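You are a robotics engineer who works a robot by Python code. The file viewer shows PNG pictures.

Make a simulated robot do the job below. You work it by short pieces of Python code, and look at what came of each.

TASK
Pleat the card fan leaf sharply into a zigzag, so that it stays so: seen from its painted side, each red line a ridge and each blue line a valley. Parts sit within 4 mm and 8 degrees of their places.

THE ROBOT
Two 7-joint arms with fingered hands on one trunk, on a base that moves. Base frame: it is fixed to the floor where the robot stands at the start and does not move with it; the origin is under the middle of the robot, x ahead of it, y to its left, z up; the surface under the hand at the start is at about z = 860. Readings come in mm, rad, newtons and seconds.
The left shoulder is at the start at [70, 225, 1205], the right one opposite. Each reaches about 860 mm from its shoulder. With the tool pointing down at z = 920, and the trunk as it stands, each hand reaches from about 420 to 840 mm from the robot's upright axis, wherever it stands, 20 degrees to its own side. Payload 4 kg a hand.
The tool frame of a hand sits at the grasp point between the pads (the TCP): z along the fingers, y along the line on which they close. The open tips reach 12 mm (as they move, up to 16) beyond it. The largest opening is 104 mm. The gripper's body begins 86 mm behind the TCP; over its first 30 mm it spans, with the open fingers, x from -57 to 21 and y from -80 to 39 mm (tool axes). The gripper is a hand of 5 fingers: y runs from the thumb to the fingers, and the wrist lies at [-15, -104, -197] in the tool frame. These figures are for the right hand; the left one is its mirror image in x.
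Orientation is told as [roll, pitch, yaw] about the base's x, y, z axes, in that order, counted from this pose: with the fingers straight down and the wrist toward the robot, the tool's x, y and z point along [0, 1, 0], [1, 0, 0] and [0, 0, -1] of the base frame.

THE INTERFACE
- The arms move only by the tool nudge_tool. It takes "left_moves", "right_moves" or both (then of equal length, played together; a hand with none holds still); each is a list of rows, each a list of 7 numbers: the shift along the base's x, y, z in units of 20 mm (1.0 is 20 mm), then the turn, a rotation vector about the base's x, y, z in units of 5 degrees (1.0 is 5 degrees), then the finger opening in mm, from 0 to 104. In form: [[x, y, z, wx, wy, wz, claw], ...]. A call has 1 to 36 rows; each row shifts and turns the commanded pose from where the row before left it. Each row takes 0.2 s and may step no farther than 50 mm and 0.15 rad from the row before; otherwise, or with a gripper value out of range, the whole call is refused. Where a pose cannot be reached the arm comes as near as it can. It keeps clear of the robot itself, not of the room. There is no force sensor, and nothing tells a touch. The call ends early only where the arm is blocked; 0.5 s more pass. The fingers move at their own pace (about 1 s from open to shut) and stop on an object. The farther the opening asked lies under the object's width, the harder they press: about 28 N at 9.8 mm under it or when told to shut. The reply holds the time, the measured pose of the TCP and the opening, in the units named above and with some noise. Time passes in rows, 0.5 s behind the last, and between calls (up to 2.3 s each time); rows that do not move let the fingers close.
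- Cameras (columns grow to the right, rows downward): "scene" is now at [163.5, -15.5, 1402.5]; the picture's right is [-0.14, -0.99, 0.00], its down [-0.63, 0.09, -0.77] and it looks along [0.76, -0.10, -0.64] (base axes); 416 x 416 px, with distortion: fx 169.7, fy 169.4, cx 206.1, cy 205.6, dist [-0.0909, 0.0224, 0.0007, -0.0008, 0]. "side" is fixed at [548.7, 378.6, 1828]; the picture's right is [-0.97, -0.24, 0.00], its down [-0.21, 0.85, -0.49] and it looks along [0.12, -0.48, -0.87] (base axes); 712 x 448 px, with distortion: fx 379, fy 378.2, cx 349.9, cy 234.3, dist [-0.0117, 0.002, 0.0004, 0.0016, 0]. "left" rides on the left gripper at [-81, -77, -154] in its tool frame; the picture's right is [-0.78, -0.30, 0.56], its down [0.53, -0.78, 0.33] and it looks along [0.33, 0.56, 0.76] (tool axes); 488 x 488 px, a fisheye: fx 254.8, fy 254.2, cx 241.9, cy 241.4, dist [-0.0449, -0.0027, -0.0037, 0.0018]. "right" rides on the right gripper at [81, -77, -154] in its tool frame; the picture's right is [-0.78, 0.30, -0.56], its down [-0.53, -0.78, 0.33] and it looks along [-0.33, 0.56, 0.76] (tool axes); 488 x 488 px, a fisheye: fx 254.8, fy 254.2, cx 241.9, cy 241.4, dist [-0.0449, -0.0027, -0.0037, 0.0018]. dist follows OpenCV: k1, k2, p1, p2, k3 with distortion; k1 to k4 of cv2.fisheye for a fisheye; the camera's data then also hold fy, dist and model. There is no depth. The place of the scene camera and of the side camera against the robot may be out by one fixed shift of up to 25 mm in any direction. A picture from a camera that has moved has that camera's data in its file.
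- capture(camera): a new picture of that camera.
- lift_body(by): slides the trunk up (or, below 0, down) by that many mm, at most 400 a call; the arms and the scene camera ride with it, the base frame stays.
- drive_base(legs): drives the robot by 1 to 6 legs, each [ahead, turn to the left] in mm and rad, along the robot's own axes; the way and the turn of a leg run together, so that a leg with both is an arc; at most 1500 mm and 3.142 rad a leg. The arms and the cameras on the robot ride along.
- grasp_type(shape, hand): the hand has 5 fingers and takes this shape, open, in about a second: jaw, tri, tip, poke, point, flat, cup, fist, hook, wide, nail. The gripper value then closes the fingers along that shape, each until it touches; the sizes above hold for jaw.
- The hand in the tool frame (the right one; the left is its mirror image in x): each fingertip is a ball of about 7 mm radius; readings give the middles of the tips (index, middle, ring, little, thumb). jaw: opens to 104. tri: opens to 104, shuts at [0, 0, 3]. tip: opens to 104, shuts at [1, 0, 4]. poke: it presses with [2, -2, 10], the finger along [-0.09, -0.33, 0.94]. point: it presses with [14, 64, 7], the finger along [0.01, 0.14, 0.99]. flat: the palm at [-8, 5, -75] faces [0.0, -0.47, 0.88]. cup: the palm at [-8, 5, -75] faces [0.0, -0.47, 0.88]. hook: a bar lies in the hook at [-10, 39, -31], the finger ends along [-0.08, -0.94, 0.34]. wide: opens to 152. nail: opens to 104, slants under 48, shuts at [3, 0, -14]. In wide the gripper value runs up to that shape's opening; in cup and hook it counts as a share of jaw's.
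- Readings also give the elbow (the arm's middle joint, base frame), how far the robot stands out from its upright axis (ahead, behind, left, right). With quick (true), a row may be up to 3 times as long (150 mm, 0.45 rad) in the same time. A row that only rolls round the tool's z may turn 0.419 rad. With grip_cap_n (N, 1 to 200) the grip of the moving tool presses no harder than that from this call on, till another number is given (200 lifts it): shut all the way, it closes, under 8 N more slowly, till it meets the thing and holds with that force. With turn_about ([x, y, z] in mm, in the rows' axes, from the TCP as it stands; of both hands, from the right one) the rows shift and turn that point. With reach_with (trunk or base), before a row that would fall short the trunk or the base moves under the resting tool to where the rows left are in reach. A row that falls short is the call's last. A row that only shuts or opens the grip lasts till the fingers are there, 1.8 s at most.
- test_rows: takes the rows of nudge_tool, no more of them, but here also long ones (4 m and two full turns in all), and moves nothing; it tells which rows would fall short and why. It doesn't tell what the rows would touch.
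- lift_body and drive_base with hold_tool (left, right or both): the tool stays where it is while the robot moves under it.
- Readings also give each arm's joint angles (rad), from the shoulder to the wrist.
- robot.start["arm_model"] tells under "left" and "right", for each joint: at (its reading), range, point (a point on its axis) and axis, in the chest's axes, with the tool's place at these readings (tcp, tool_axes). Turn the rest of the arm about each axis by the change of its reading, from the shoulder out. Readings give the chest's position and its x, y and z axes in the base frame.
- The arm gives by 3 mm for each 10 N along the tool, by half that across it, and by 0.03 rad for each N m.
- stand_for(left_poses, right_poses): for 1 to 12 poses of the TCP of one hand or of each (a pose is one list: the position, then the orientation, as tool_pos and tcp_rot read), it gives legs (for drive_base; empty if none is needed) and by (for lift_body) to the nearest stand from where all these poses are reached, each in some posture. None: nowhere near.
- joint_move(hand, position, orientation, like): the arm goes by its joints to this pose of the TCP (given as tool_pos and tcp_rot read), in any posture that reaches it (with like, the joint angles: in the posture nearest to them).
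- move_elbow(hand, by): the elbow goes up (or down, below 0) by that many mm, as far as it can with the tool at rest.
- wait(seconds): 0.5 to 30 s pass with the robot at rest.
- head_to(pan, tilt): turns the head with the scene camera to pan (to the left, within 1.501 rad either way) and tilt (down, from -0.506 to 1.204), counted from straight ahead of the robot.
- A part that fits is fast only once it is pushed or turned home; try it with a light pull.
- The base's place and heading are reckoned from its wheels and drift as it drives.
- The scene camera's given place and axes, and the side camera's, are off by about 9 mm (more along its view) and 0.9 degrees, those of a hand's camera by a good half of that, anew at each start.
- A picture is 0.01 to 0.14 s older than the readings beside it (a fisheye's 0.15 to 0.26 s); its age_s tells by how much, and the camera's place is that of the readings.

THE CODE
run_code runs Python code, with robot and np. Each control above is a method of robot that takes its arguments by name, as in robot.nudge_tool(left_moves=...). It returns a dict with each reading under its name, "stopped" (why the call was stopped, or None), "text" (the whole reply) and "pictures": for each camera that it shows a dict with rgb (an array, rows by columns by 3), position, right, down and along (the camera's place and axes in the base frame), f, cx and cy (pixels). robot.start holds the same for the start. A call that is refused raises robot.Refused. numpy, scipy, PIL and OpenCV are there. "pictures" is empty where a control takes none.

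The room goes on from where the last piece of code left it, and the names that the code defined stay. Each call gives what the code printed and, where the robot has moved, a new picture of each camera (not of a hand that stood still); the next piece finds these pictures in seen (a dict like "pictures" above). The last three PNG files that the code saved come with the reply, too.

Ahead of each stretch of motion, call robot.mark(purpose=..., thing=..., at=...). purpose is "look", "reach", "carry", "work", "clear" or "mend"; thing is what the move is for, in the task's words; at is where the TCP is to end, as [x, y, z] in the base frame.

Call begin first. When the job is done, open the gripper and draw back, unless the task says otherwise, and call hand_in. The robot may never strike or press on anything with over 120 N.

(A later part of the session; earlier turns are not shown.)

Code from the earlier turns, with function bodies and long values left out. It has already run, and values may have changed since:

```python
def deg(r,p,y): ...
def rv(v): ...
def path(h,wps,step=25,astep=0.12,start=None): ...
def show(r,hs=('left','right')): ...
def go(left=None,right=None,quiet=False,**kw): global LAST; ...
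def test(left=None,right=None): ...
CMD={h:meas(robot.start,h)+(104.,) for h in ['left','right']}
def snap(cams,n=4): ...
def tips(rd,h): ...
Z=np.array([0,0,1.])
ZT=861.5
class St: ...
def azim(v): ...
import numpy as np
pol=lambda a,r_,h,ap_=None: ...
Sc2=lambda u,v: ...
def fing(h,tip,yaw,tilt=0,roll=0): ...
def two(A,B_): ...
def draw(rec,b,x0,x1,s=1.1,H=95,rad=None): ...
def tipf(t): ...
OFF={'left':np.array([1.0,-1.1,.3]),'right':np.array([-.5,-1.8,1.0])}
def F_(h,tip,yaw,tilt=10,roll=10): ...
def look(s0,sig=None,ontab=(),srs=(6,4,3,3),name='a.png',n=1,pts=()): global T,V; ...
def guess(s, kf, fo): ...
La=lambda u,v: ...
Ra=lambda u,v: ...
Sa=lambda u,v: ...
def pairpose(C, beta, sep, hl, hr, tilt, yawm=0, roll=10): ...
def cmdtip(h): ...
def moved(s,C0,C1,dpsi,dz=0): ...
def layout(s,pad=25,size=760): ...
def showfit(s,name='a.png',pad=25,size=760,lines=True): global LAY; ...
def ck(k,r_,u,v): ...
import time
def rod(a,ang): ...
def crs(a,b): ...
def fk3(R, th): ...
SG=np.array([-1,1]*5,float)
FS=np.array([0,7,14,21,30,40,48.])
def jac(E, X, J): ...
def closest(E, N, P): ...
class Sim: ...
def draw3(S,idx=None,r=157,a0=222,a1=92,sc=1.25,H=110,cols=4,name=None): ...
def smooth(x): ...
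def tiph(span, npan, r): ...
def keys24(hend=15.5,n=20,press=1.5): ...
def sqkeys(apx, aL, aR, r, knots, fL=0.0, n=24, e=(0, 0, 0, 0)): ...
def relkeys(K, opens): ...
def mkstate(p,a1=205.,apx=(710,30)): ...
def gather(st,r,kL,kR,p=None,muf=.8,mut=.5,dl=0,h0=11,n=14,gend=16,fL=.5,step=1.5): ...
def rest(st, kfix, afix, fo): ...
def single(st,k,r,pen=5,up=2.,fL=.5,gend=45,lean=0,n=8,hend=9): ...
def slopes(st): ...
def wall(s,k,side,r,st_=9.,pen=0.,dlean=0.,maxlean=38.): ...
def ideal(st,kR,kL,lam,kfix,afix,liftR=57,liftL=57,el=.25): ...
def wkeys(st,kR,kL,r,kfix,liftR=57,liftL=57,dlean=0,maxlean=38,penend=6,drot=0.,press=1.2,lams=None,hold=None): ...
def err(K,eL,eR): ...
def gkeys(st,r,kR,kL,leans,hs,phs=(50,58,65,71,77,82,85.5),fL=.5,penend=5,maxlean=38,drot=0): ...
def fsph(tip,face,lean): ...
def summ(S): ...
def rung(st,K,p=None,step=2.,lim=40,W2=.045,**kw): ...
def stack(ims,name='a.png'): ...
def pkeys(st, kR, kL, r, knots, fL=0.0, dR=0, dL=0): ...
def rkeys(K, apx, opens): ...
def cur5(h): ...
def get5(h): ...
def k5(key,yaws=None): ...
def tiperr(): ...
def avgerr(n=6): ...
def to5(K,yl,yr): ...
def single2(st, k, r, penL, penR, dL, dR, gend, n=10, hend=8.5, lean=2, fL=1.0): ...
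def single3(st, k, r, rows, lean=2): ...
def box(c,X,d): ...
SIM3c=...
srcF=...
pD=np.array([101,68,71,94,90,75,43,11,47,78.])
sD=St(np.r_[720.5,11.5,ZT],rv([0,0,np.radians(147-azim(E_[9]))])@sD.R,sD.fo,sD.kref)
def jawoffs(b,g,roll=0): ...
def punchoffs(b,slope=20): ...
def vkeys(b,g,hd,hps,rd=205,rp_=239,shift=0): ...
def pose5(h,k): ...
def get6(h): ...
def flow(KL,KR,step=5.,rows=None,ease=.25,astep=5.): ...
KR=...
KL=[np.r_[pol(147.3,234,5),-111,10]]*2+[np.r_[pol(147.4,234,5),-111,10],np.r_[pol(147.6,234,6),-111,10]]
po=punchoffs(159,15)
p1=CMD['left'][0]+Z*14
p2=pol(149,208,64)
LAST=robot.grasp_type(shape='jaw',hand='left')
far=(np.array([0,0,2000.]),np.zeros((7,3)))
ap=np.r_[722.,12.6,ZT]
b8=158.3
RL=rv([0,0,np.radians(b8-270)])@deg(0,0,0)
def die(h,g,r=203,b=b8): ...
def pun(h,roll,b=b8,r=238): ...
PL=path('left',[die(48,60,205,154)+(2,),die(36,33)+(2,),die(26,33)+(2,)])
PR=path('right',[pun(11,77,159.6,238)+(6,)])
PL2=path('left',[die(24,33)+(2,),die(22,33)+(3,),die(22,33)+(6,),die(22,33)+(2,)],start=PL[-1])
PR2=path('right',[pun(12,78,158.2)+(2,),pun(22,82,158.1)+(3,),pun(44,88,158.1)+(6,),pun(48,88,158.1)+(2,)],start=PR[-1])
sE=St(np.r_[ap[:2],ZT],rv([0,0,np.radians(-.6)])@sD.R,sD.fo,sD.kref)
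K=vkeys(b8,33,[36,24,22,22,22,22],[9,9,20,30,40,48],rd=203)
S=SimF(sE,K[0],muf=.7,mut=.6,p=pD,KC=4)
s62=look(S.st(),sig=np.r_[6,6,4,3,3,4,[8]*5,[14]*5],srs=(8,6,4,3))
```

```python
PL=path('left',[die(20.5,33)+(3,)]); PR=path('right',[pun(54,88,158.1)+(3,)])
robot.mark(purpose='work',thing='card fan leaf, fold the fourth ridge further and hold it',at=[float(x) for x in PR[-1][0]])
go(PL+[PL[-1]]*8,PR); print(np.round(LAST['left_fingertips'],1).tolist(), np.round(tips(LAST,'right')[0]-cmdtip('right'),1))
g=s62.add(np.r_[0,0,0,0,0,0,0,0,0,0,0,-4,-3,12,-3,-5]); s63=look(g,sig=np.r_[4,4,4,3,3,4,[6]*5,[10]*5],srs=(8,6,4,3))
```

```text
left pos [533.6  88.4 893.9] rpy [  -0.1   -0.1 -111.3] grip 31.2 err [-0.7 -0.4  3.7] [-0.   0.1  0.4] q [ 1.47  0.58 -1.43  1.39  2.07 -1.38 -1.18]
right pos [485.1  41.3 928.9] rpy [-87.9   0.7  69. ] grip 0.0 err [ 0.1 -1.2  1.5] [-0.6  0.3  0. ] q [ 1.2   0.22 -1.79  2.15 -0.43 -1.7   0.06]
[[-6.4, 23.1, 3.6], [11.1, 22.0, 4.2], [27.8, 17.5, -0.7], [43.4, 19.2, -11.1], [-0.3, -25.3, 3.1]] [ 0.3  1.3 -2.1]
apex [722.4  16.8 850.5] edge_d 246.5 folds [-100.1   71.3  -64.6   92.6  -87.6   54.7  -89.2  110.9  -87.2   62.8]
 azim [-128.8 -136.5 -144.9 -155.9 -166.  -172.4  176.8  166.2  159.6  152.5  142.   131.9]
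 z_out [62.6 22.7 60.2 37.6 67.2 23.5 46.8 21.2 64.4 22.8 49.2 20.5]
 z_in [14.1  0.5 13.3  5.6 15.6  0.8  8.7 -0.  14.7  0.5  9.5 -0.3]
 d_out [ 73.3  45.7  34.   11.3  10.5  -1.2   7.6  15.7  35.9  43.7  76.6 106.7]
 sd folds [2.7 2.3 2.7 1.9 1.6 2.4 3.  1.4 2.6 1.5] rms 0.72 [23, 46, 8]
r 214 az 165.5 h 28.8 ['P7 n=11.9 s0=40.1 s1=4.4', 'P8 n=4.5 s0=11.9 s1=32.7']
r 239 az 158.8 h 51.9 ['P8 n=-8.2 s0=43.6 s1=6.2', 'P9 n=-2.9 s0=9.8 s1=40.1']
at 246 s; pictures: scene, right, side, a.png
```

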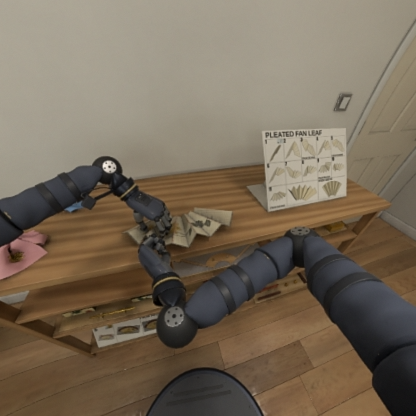

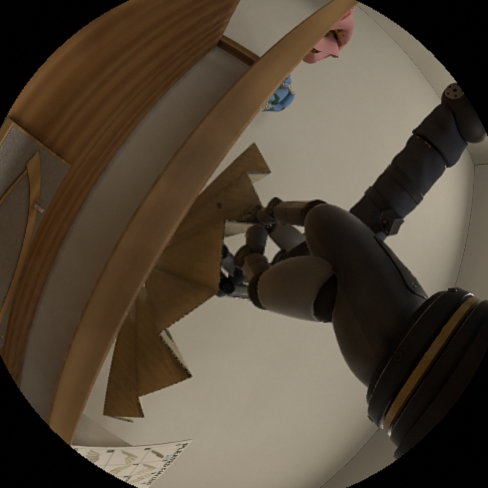

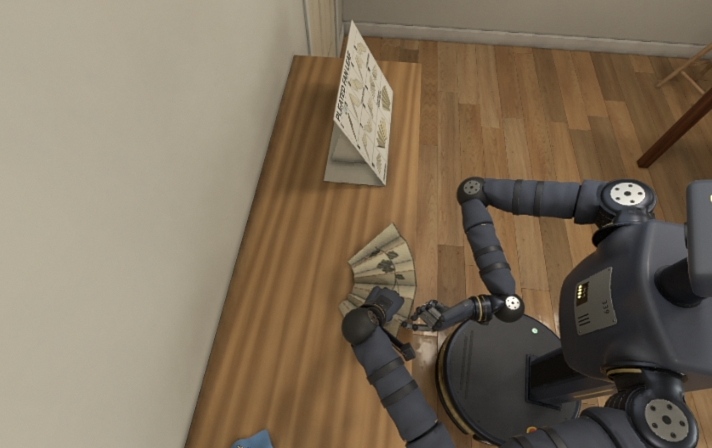

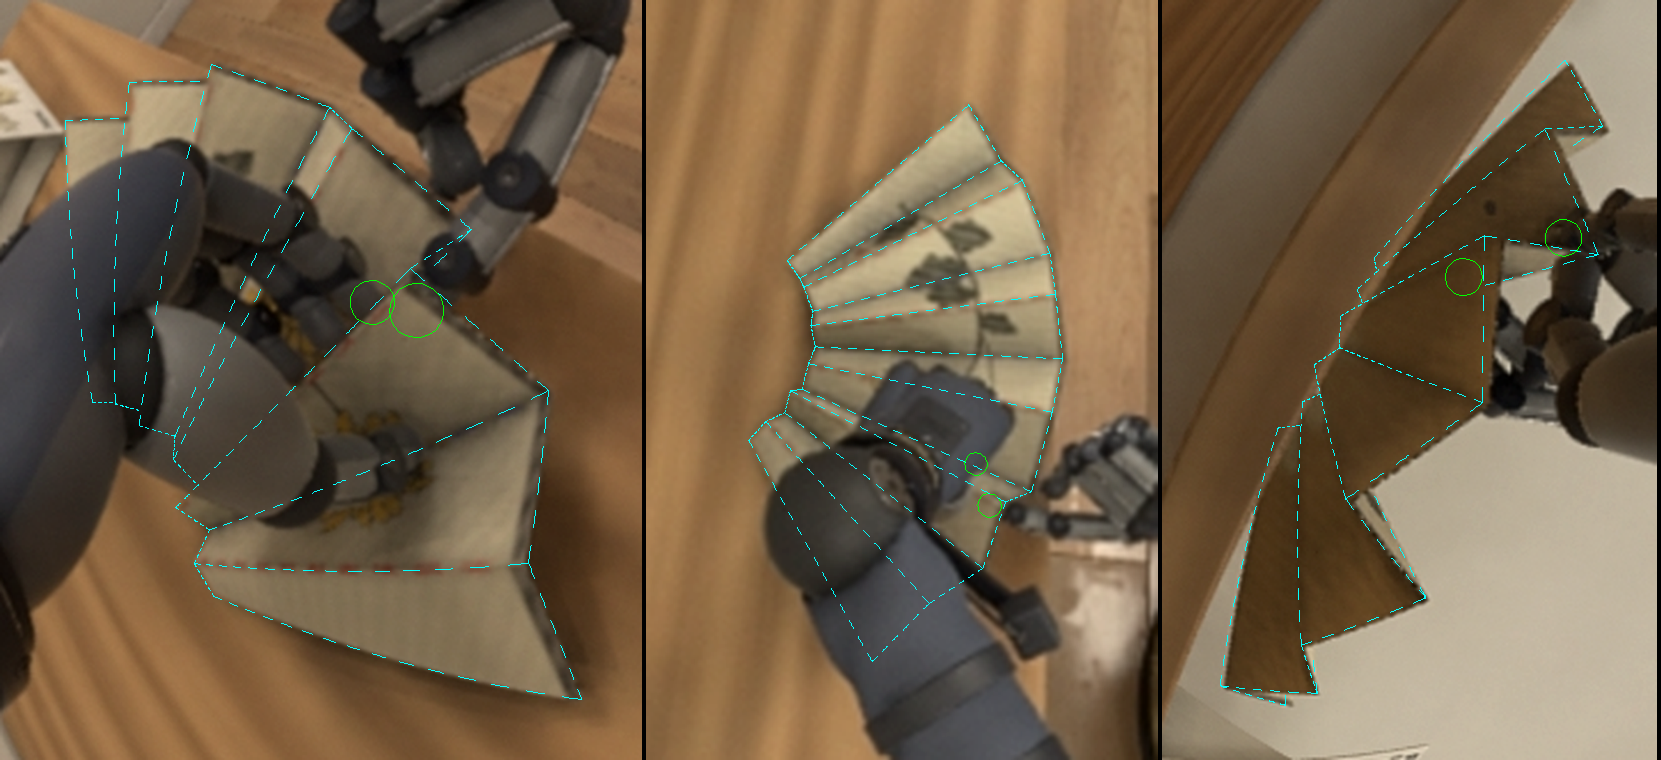

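```python
PL=path('left',[die(24,42)+(3,),die(44,50)+(3,)]); PR=path('right',[pun(32,84,158.3)+(3,),pun(14,77,158.5)+(3,)])
Lend=pose5('left',np.r_[pol(131,168,52),-125,10,10]); Lend=(Lend[0],Lend[1],50.)
PL2=path('left',[(pol(152,200,68),RL,50.,2),(Lend[0]+Z*6,Lend[1],50.,6),Lend+(2,)],start=PL[-1])
sv=CMD['right']; CMD['right']=PR[-1]
KR=[np.r_[pol(159,260,15),70,0,75],np.r_[pol(162,260,46),74,3,56],np.r_[pol(167,215,58),78,7,28],np.r_[pol(169.5,170,44),80,10,10]]
_,PR2=flow([get6('left')]*4,KR,rows=[2,3.6,4.6,3.4]); CMD['right']=sv
print(len(PL2),len(PR2),test(PL+PL2,PR+PR2)[:25])
robot.mark(purpose='clear',thing='card fan leaf, let the fourth ridge down',at=[float(x) for x in PR2[1][0]])
go(PL+PL2[:2],PR+PR2[:2],quiet=True)
robot.mark(purpose='reach',thing='card fan leaf, either side of the fourth and fifth ridge',at=[float(x) for x in PR2[-1][0]])
go(PL2[2:],PR2[2:],quiet=True)
LAST=robot.grasp_type(shape='point',hand='left'); CMD['left']=(CMD['left'][0],CMD['left'][1],0.); show(LAST); print(np.round(LAST['left_fingertips'],1).tolist()); tiperr()
pE=np.array([100,71,68,90,86,62,48,62,50,66.]); g=mkstate(pE); E_=g.M()[1]; g=St(np.r_[722,14,ZT],rv([0,0,np.radians(159-azim(E_[8]))])@g.R,g.fo,g.kref)
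s64=look(g,sig=np.r_[8,8,2,2,2,5,[8]*10],srs=(10,8,6,4,3,3),n=2)
```

```text
10 16 every row is in reach
lef
left pos [659.5 182.  928.9] rpy [   9.9   10.1 -124.8] grip 0.0 err [ 0.4 -1.2  0.6] [0.2 0.1 0.2] q [ 1.59  0.38 -1.41  0.7   1.96 -1.68 -1.87]
right pos [559.2 -19.8 920. ] rpy [-9.9  9.9 80.1] grip 0.0 err [ 1.2 -2.7  2.8] [0.2 0.1 0.1] q [ 1.28  0.36 -1.04  1.57  1.29 -1.48 -0.39]
[[-14.1, 67.9, -1.6], [9.6, -6.9, -54.5], [24.8, -9.7, -57.4], [36.5, -10.6, -62.2], [-18.8, 32.9, -26.9]]
tip err {'left': [-2.0, -4.0, 2.7], 'right': [2.4, -0.4, 1.3]} dist 106.5
apex [722.3  12.7 861.6] edge_d 245.9 folds [-103.    66.6  -65.8   90.8  -94.7   73.8  -47.5   32.3  -56.5   78.1]
 azim [-128.9 -134.6 -143.7 -154.5 -163.9 -171.1  179.8  169.7  158.1  146.7  137.1  128.2]
 z_out [44.7 -1.1 33.2 10.  42.4  0.7 35.   6.1 18.2  0.6 31.7 -3.5]
 z_in [15.3 -0.3 11.4  3.5 14.5  0.3 12.   2.2  6.3  0.3 10.9 -1.1]
 d_out [ 67.5  48.2  28.5   8.2   2.2  -4.1   0.6   8.   28.9  56.8  88.2 118.7]
 sd folds [2.  2.5 2.8 1.2 1.6 1.1 1.6 1.5 1.6 1.8] rms 0.65 [29, 56, 47]
r 175 az 132.6 h 54.7 []
r 174 az 169.5 h 45.3 []
at 253 s; pictures: scene, right, left, side, a.png
```

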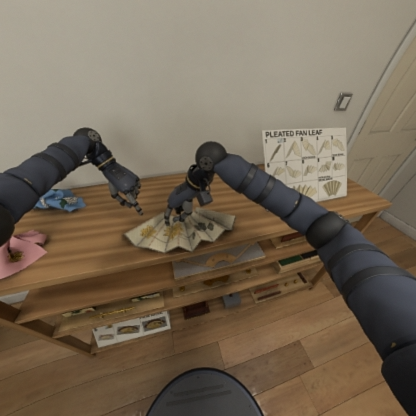

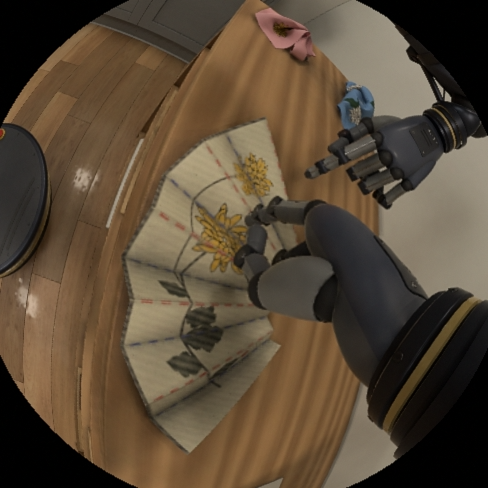

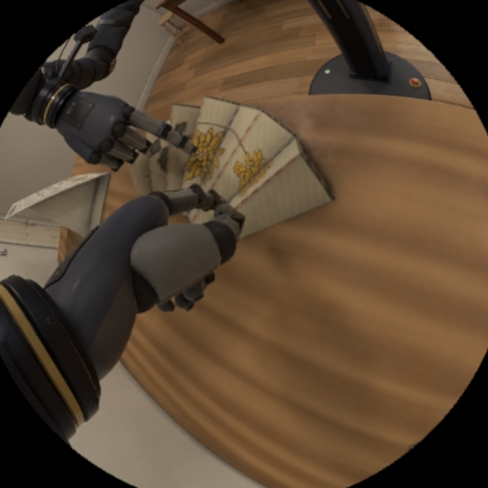

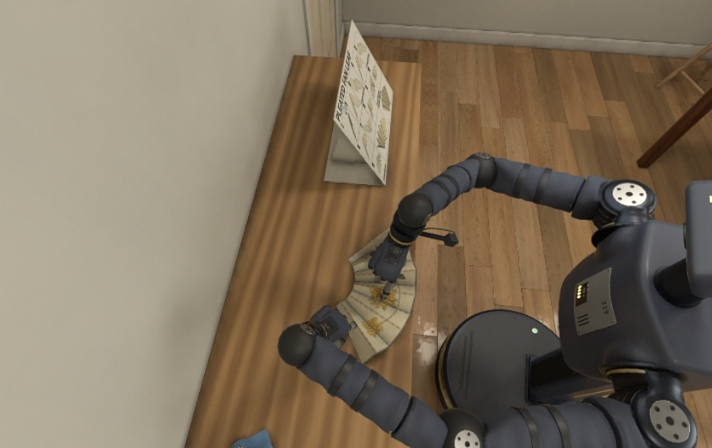

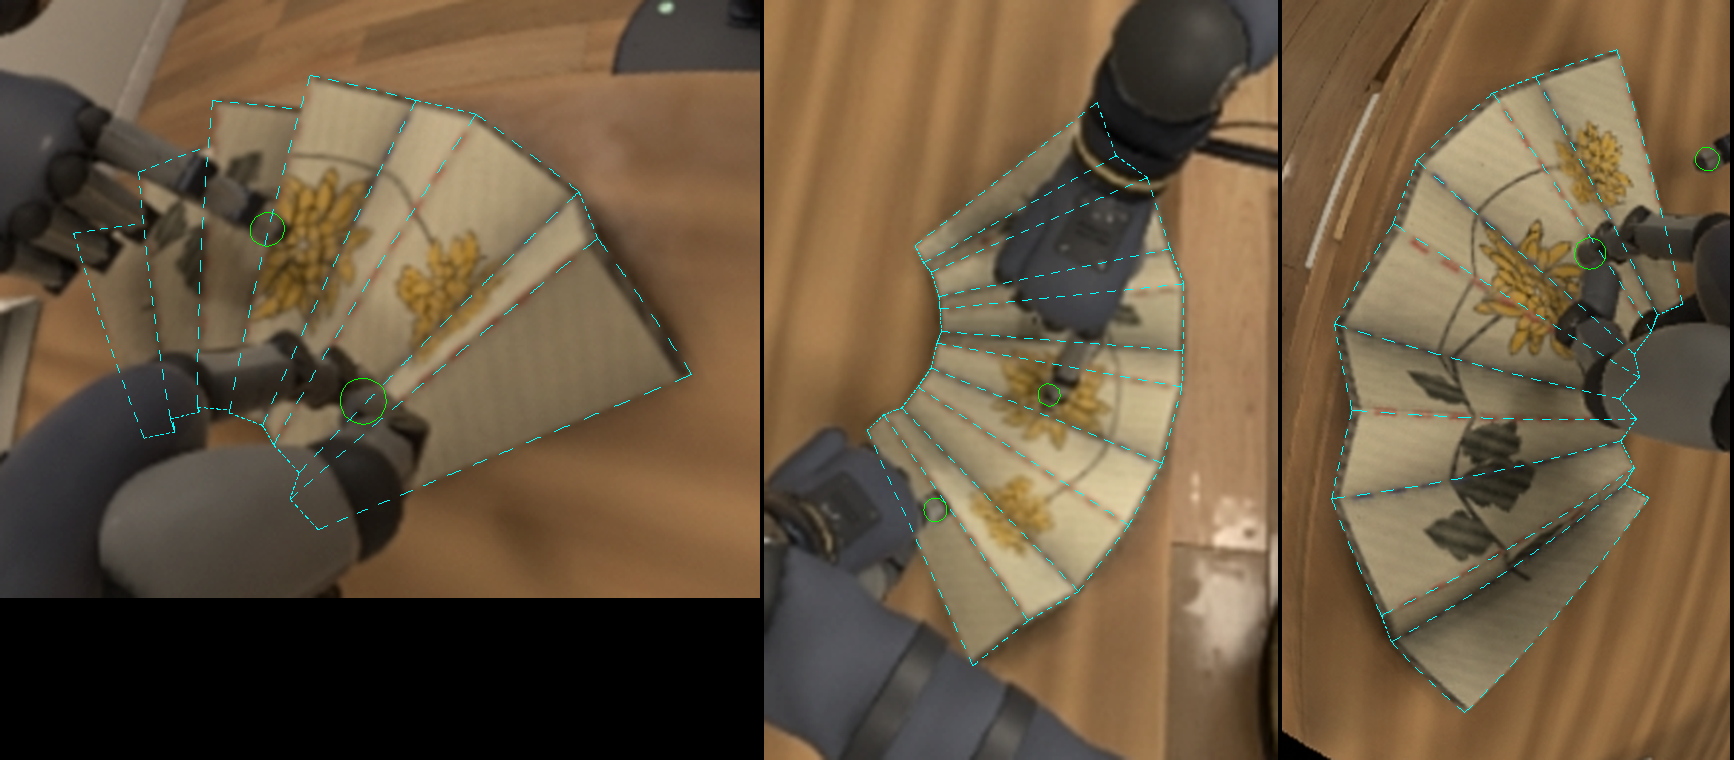

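```python
def patch(src):
    i0=src.index('    def crease'); i1=src.index('    def step')
    src=src[:i0]+'''    def crease(s,th):
        x=np.degrees(th)*SG-s.p; yo=np.clip(68-.61*s.p,3,34); xe=np.clip(x,-yo,69); ex=x-xe; lim=np.maximum(np.degrees(th)*SG-173,0); hs=np.where(ex>0,.04,.38)
        r=np.pi/180; return s.k*r*(xe**2/2+xe*ex+hs*ex**2/2+60*lim**2/2).sum(), s.k*(xe+hs*ex+60*lim)*SG, s.k/r*(np.where(ex==0,1,hs)+60*(lim>0)), ex*np.where(ex>0,1,.62)*1.3
'''+src[i1:]
    return src.replace('k=1.2','k=.8').replace('0,108.5','0,104').replace('KC=30.','KC=4.')
exec(patch(SIM3c)); exec(patch(srcF))
s64=look(s64,sig=np.r_[4,4,2,2,2,3,[6]*10],srs=(4,3,3),n=4,ontab=(1,5,9,11),name='b.png')
pF=np.array([102,70,66,92,94,76,47,37,54,77.]); g=mkstate(pF); E_=g.M()[1]; sF=St(np.r_[722.3,12.7,ZT],rv([0,0,np.radians(158.1-azim(E_[8]))])@g.R,g.fo,g.kref); sF.info(); ap=sF.ap.copy()
t0=time.time(); ims=[]
for r_ in (170,225):
  sc_=r_/165
  kn=[(0,7,5.5,2,2),(95*sc_,7,5,2,2),(78*sc_,8,5,2,2),(64*sc_,8,5,2,2),(52*sc_,9,6,2,2),(42*sc_,10,8,2,2),(31*sc_,12,11,0,0),(21*sc_,14,14,-4,-4),(9,16,16,-7,-7)]
  for muf,mut in ((.6,.6),(.9,.6)):
    K=pkeys(sF,7,11,r_,kn,fL=1.,dL=-1.5,dR=1); S=Sim(sF,K[0],muf=muf,mut=mut,p=pF); S.run(K,1.5); print(r_,muf,summ(S),round(time.time()-t0)); ims.append(draw3(S,idx=[2,3,4,5,6,7,9],cols=7,r=r_,a0=200,a1=122,sc=1.15/sc_,H=72*sc_))
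stack(ims)
```

```text
apex [722.3  12.9 861.6] edge_d 245.9 folds [-103.3   66.2  -64.3   91.1  -97.7   74.6  -45.7   31.   -57.9   76.6]
 azim [-129.  -134.7 -143.8 -154.6 -164.2 -171.2  180.   169.9  158.1  146.8  137.3  128. ]
 z_out [45.6 -0.3 34.  11.  42.6  0.  35.3  6.9 17.9  0.5 32.7 -0.4]
 z_in [15.6 -0.  11.6  3.8 14.6  0.1 12.1  2.4  6.2  0.2 11.2 -0. ]
 d_out [ 67.2  48.   28.4   8.1   2.   -4.1   0.6   7.9  28.8  56.7  87.5 119.4]
 sd folds [1.8 1.8 1.8 1.1 1.1 1.  1.5 1.5 1.2 1.4] rms 0.55 [30, 56, 48]
r 175 az 132.6 h 54.7 []
r 174 az 169.6 h 45.3 []
apex [722.3  12.7 861.5] edge_d 245.8 folds [-101.5   68.2  -68.3   90.8  -92.8   74.3  -51.3   32.8  -56.4   75. ]
 azim [-128.9 -134.9 -144.  -154.6 -164.  -171.2  179.5  169.7  158.1  146.7  137.2  127.7]
 z_out [45.3 -0.  33.9  8.9 41.6 -0.  33.1  2.7 16.3 -0.  32.1 -0. ]
 z_in [15.4 -0.  11.5  3.  14.1 -0.  11.3  0.9  5.6 -0.  10.9 -0. ]
 d_out [ 67.4  47.6  27.9   8.    2.   -4.1   0.5   7.9  28.7  56.9  87.8 120.4]
170 0.6 set 102 70 66 92 94 70 47 104 104 104 up 11 Fmax 14 6
170 0.9 set 102 70 66 92 94 73 47 104 104 104 up 11 Fmax 15 10
225 0.6 set 102 70 66 92 94 70 47 104 104 104 up 11 Fmax 13 18
225 0.9 set 102 70 66 92 94 70 47 104 104 104 up 11 Fmax 14 30
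at 253 s; pictures: b.png, a.png
```

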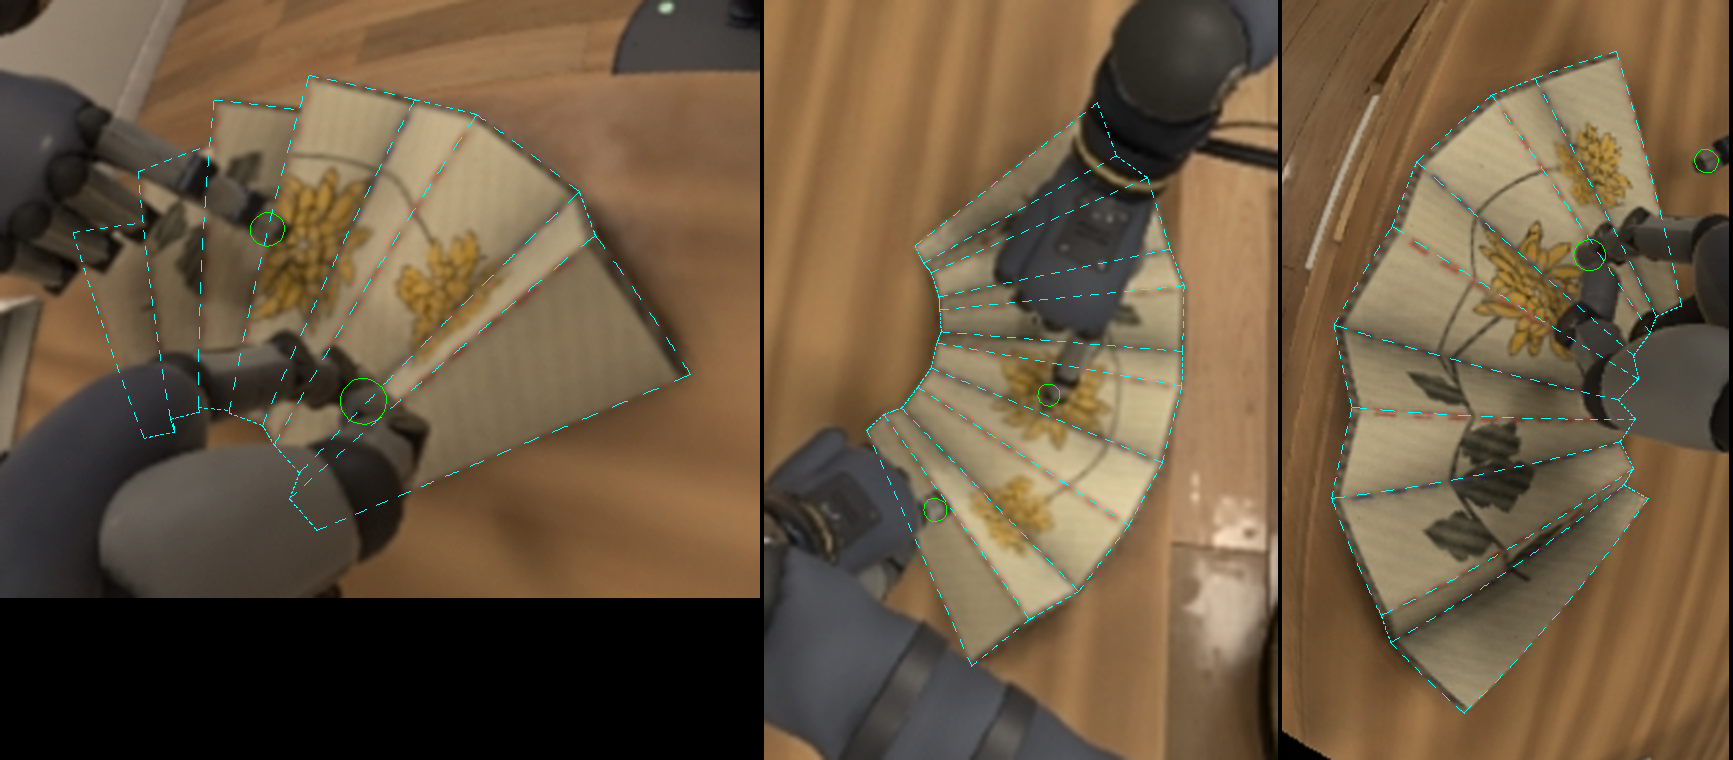

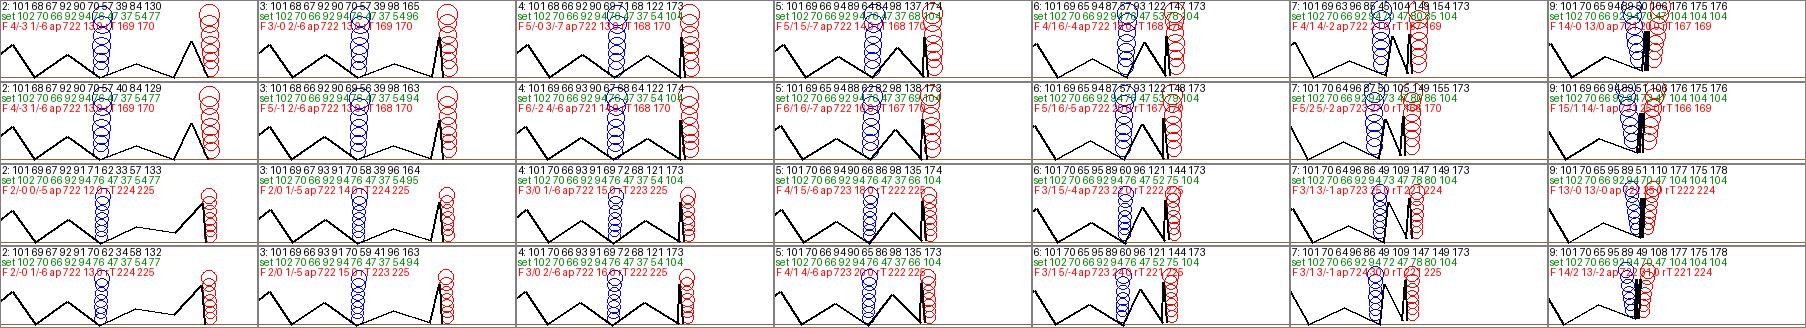

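```python
ap=np.r_[722.3,12.8,ZT]; r_=188
KL=[np.r_[pol(128.5,180,34),-128,10],np.r_[pol(126.2,r_,15),-130,10]]; KR=[np.r_[pol(169.7,181,31),80,10],np.r_[pol(169.5,r_,19),79,10]]
PL,PR=flow(KL,KR,step=11); print(len(PL),test(PL,PR)[:25])
robot.mark(purpose='reach',thing='card fan leaf, either side of the fourth and fifth ridge',at=[float(x) for x in PL[-1][0]])
go(PL,PR); tiperr(); print(np.round(LAST['left_fingertips'][0],1),np.round(LAST['right_fingertips'][0],1)); s65=look(s64,sig=np.r_[3,3,1,1,1,2,[3]*10],srs=(4,3,3),n=2,ontab=(1,5,9,11))
```

```text
5 every row is in reach
lef
left pos [660.7 203.  890.4] rpy [   9.9    9.9 -130. ] grip 0.0 err [-1.4 -1.1 -0.9] [0.  0.2 0. ] q [ 1.54  0.37 -1.43  0.62  1.94 -1.69 -2.05]
right pos [538.2 -13.8 894.3] rpy [-10.    9.9  79.1] grip 0.0 err [-1.3 -0.1  2.1] [0.1 0.  0.1] q [ 1.22  0.39 -1.07  1.66  1.24 -1.45 -0.32]
tip err {'left': [-0.6, 0.1, 0.9], 'right': [-0.1, 2.2, 0.5]} dist 136.7
[-13.8  62.9  -0.2] [13.  63.1  0.2]
apex [722.4  13.2 861.5] edge_d 246.0 folds [-102.5   67.1  -65.4   90.8  -97.8   74.8  -45.8   31.7  -58.3   77.4]
 azim [-128.9 -134.8 -143.8 -154.6 -164.1 -171.2 -180.   169.9  158.1  146.8  137.4  128.1]
 z_out [44.8 -0.7 33.6  9.9 41.7 -0.5 35.3  7.2 18.7  1.1 33.4 -0.1]
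 z_in [15.3 -0.2 11.4  3.4 14.2 -0.2 12.   2.5  6.4  0.4 11.4 -0. ]
 d_out [ 67.5  48.   28.4   8.2   2.   -4.    0.6   8.   28.9  56.7  87.5 118.9]
 sd folds [1.9 1.5 1.7 1.  1.2 0.9 1.3 1.2 1.1 1.4] rms 0.62 [21, 54, 48]
r 189 az 126.4 h 15.9 ['P11 n=15.9 s0=33.2 s1=6.0']
r 190 az 169.0 h 19.5 ['P7 n=13.4 s0=34.2 s1=5.2', 'P8 n=13.0 s0=6.0 s1=33.5']
at 254 s; pictures: scene, right, left, side, a.png
```

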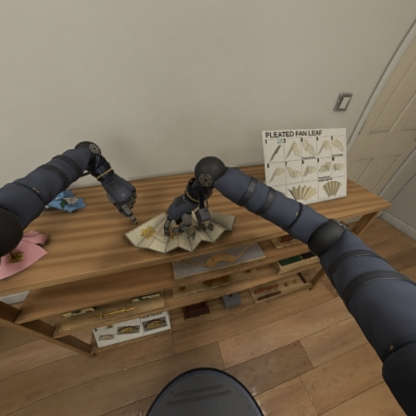

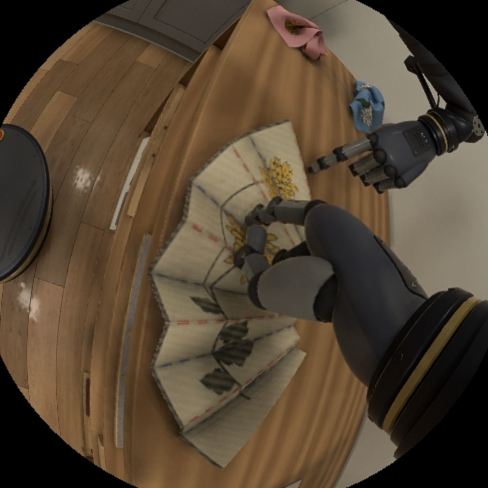

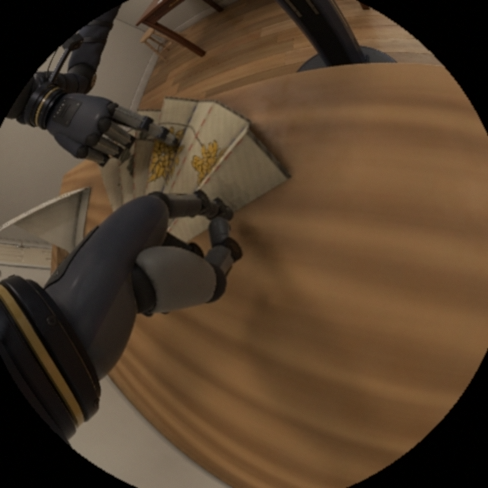

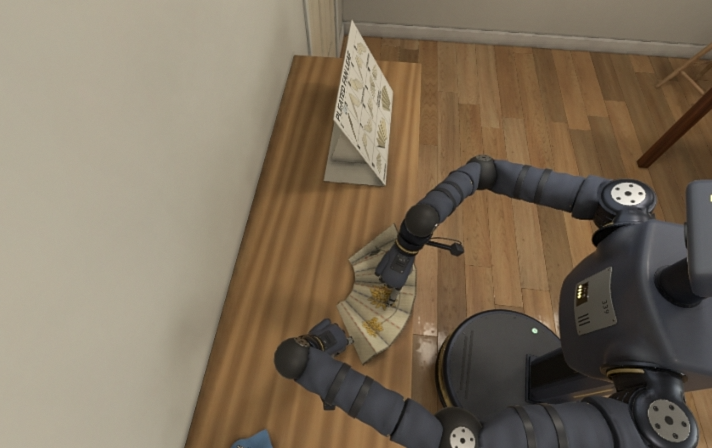

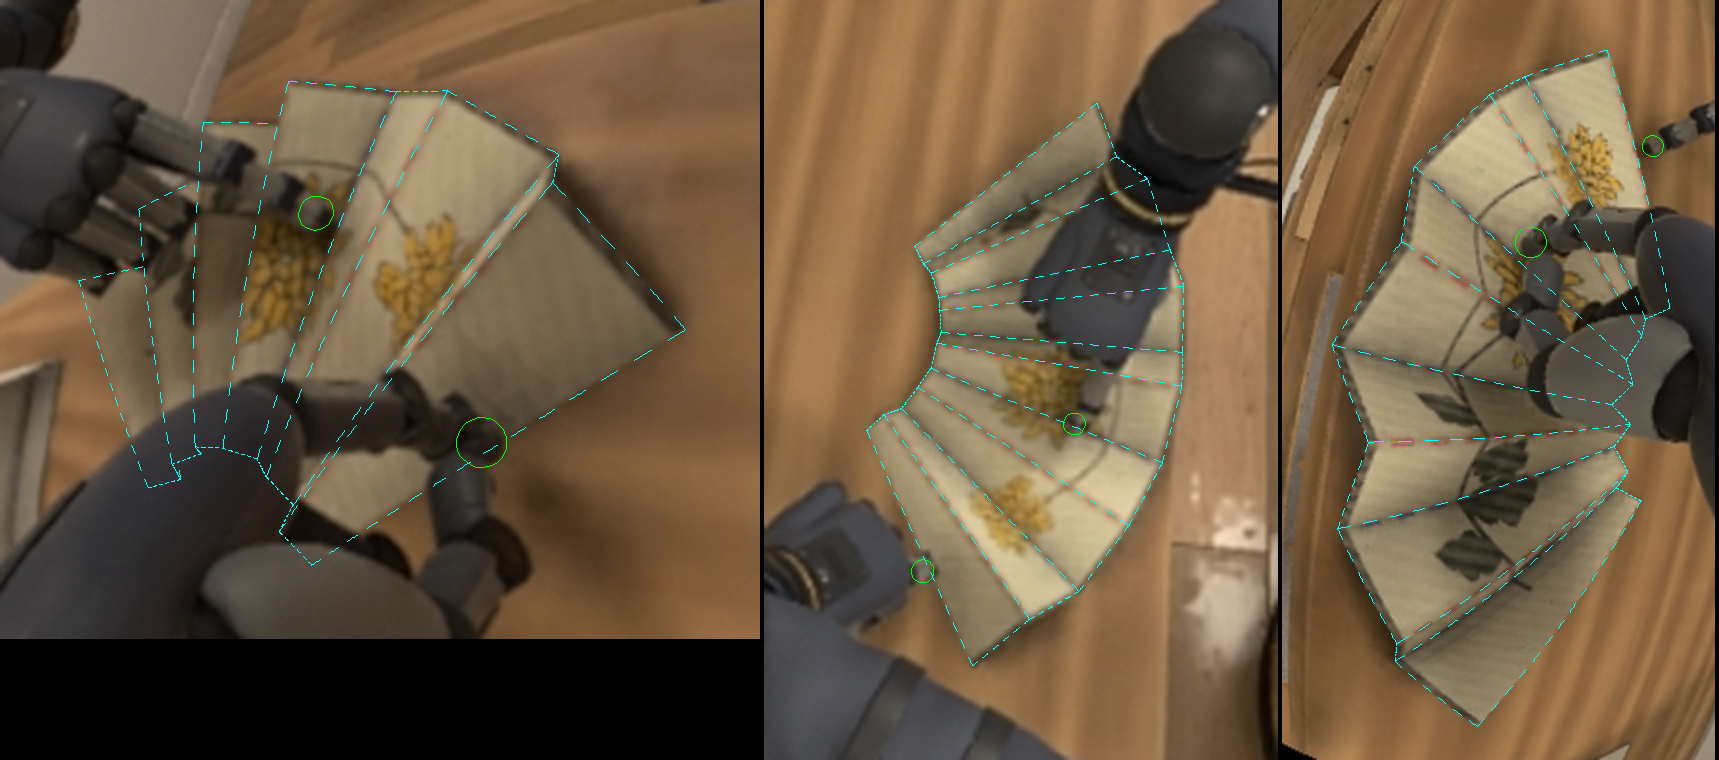

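```python
OFF['right']=OFF['right']+np.array([.3,1.2,.6]); OFF['left']=OFF['left']+np.array([-.4,0,.6])
sc_=r_/165
kn2=[(0,7.2,5,2,2),(95*sc_,7.2,4.5,2,2),(78*sc_,8,4.5,2,2),(64*sc_,8,4.5,2,2),(52*sc_,9,5.5,2,2),(42*sc_,10,7.5,2,2),(31*sc_,12.5,11,0,0),(21*sc_,15,15,-4,-4),(8.5,17,18,-7,-7)]
sG=St(ap,rv([0,0,np.radians(.2)])@sF.R,sF.fo,sF.kref); K2=pkeys(sG,7,11,r_,kn2,fL=1.,dL=-4,dR=.3)
KL,KR=to5(K2,[-130,-130,-127,-123,-119,-115,-112,-109,-105,-102],[79]*10)
PL,PR=flow(KL[1:6],KR[1:6],step=5.5); print(len(PL),test(PL,PR)[:25])
robot.mark(purpose='work',thing='card fan leaf, squeeze the fourth and fifth ridge together',at=[float(x) for x in PL[-1][0]])
go(PL,PR); tiperr()
S=Sim(sG,K2[0],muf=.7,mut=.6,p=pF); S.run(K2[:6],1.5); S.st().info(); s66=look(S.st(),sig=np.r_[6,6,2,3,3,4,[8]*5,[14]*5],srs=(8,6,4,3))
```

```text
20 every row is in reach
lef
left pos [594.6 151.5 884.4] rpy [  10.    10.  -114.9] grip 0.0 err [-1.7 -1.5 -0.3] [-0.   0.   0.1] q [ 1.52  0.61 -1.48  1.28  1.94 -1.38 -1.44]
right pos [539.3 -17.2 880.4] rpy [-9.9  9.7 79.2] grip 0.0 err [ 0.3 -1.4  2.3] [0.3 0.1 0.2] q [ 1.2   0.4  -1.07  1.67  1.23 -1.43 -0.34]
tip err {'left': [-2.1, -3.4, 0.8], 'right': [1.1, 0.2, 0.0]} dist 54.7
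apex [722.1  14.1 861.4] edge_d 245.8 folds [-101.4   70.   -66.    94.6  -89.6   63.1  -84.8   99.5 -137.2  174. ]
 azim [-127.4 -133.9 -142.6 -153.3 -162.8 -169.3 -179.5  170.3  162.9  154.9  154.6  153.7]
 z_out [43.8 -0.  36.  12.1 44.  -0.1 27.1 -1.  40.1  1.2 53.1  1.4]
 z_in [14.9 -0.1 12.2  4.1 14.9 -0.1  9.2 -0.4 13.6  0.4 18.   0.4]
 d_out [72.  50.3 31.2  9.9  3.2 -3.8 -0.8  7.1 21.6 35.5 41.  38.5]
apex [708.9  -5.2 861.7] edge_d 230.2 folds [ -59.8   62.1  -49.2   70.4  -80.8   39.8  -85.9  121.4 -127.   165.1]
 azim [-125.4 -136.  -146.5 -156.6 -168.2 -174.9  174.1  162.6  158.5  151.   147.9  148. ]
 z_out [ 43.8  19.3  45.7  17.4  30.9 -12.5   9.4  -4.4  44.8   4.   54.1   2.2]
 z_in [15.   6.7 15.7  6.  10.6 -4.1  3.3 -1.4 15.3  1.5 18.5  0.9]
 d_out [ 62.4  29.5   9.1  -9.8 -17.2 -19.2 -12.8   3.7  15.2  29.4  42.3  37.6]
 sd folds [3.2 3.4 5.4 2.6 1.8 3.3 2.2 3.  3.  1.9] rms 1.16 [10, 40, 21]
r 186 az 146.1 h 9.8 ['P10 n=-13.7 s0=10.7 s1=28.1', 'P11 n=6.0 s0=30.6 s1=8.2']
r 178 az 163.2 h 5.5 ['P7 n=7.8 s0=33.0 s1=4.1', 'P8 n=4.7 s0=7.4 s1=29.8']
at 259 s; pictures: scene, right, left, side, a.png
```

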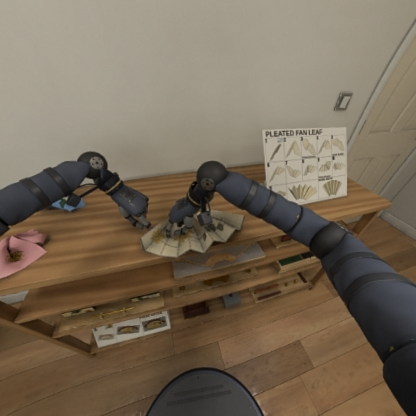

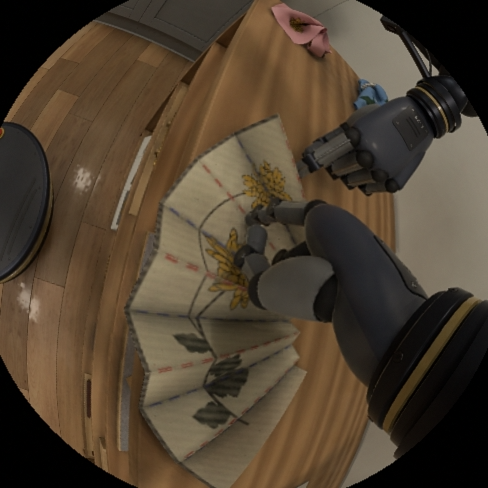

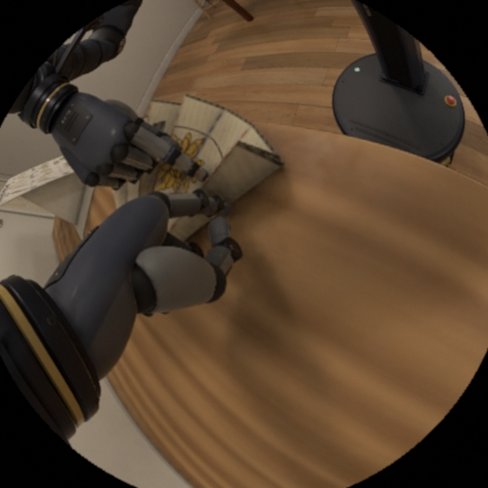

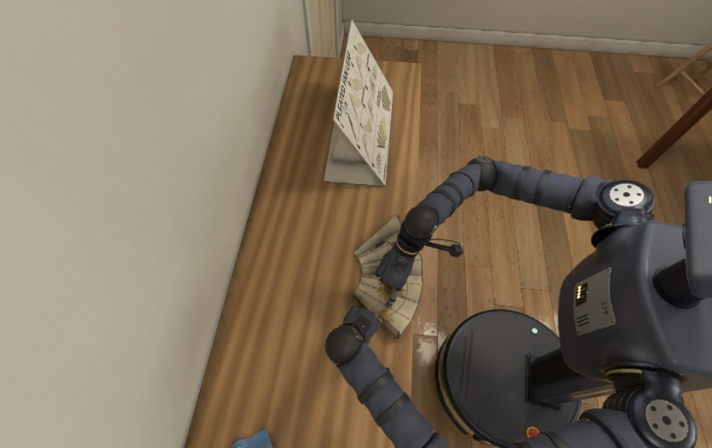

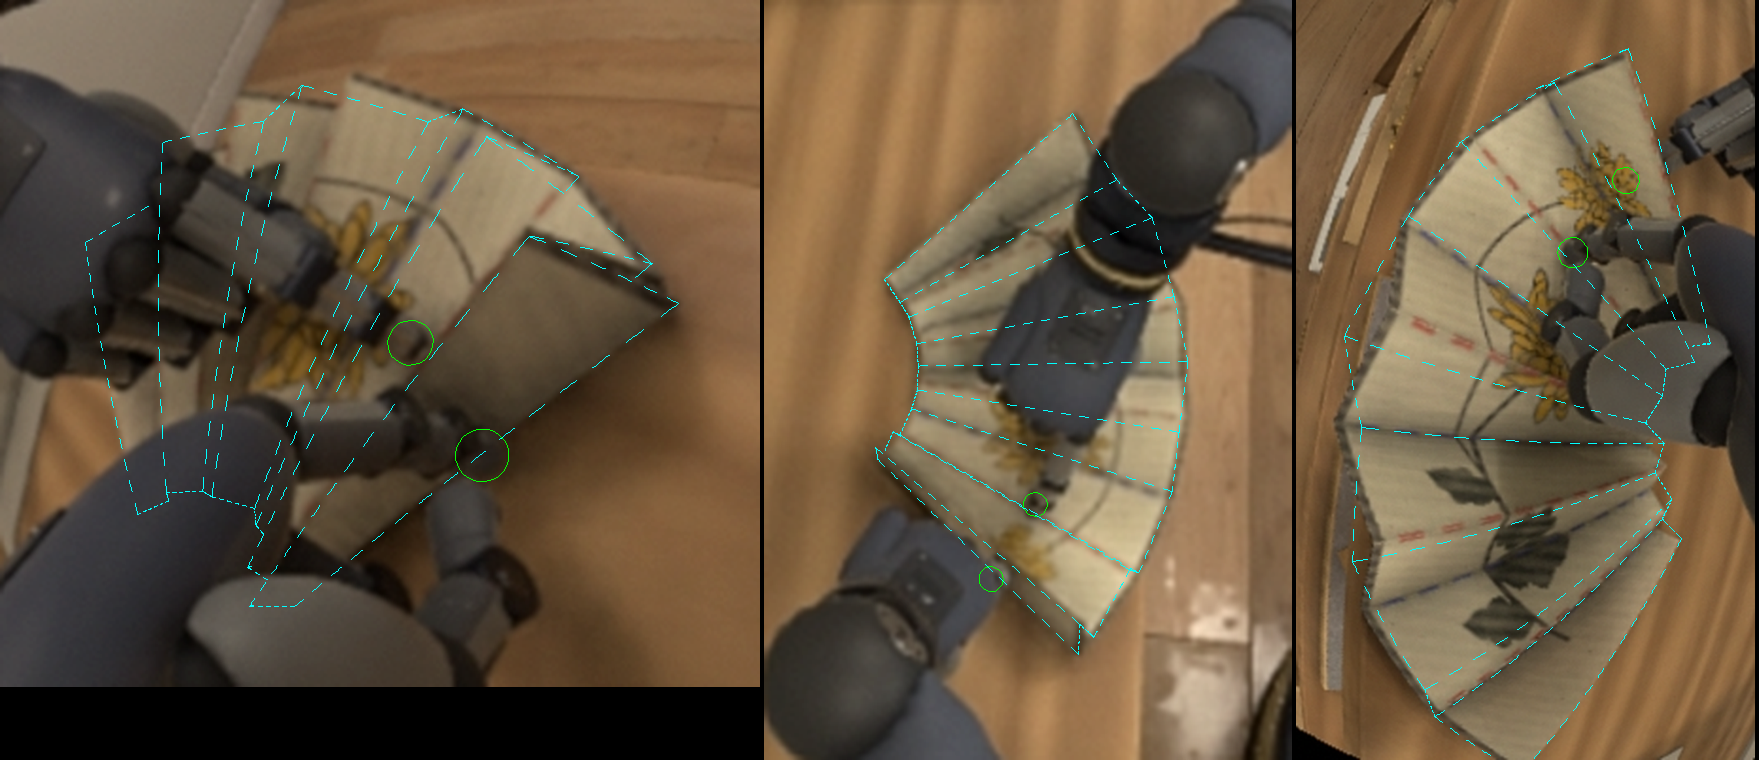

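```python
fo=np.array([100,68,66,90,90,74,45,5,75,160.])*SG
g=rest(St(np.r_[709,-5,ZT],sG.R,fo,sG.kref),8,162.6,fo); g.info()
s67=look(g,sig=np.r_[6,6,2,4,4,4,[10]*10],srs=(8,6,4,3,3),n=1)
A_=snap(['right'],1)['right']['rgb'].astype(int); B_=snap(['right'],1)['right']['rgb'].astype(int); print(np.abs(A_-B_).mean())
for h in ('left','right'): print(h,np.round(LAST[h+'_fingertips'][0],1))
```

```text
apex [709.   -5.  861.5] edge_d 230.3 folds [-100.   68.  -66.   90.  -90.   74.  -45.    5.  -75.  160.]
 azim [-123.5 -129.9 -138.9 -149.6 -159.1 -166.4 -176.   174.5  162.6  150.6  147.6  146.5]
 z_out [44.1 -0.  34.8 11.  43.   1.4 32.4  0.   5.8  6.9 57.2  5.5]
 z_in [15.   0.  11.8  3.7 14.6  0.5 11.   0.   2.   2.3 19.4  1.9]
 d_out [ 68.6  46.   23.9   0.1  -9.4 -18.3 -17.1 -13.2   3.8  30.7  43.8  42. ]
apex [708.7  -7.1 861. ] edge_d 229.7 folds [-97.9  75.  -68.8  89.9 -95.6  78.2 -36.7  -4.9 -76.9 170.9]
 azim [-125.  -132.3 -140.9 -151.2 -160.8 -167.9 -177.   173.5  161.5  149.6  147.4  147.7]
 z_out [42.1  0.7 37.4 10.4 41.5 -0.7 33.5  1.3 -0.2  2.7 53.8  1.9]
 z_in [14.  -0.1 12.4  3.2 13.8 -0.6 11.   0.1 -0.4  0.6 17.9  0.3]
 d_out [ 63.   38.5  19.1  -3.1 -11.7 -19.5 -17.2 -12.8   5.1  32.8  43.2  38. ]
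 sd folds [3.3 3.4 4.4 2.2 3.6 1.3 2.1 2.  2.7 1.2] rms 0.55 [14, 38, 34]
r 187 az 145.6 h 9.8 ['P10 n=-11.3 s0=10.1 s1=28.9', 'P11 n=6.6 s0=30.3 s1=8.7']
r 179 az 162.6 h 5.5 ['P8 n=5.7 s0=33.8 s1=3.4', 'P9 n=6.0 s0=-2.9 s1=40.0']
3.1958632871987818
left [-13.9  66.3  -0.8]
right [13.1 63.6  0.5]
at 259 s; pictures: a.png
```

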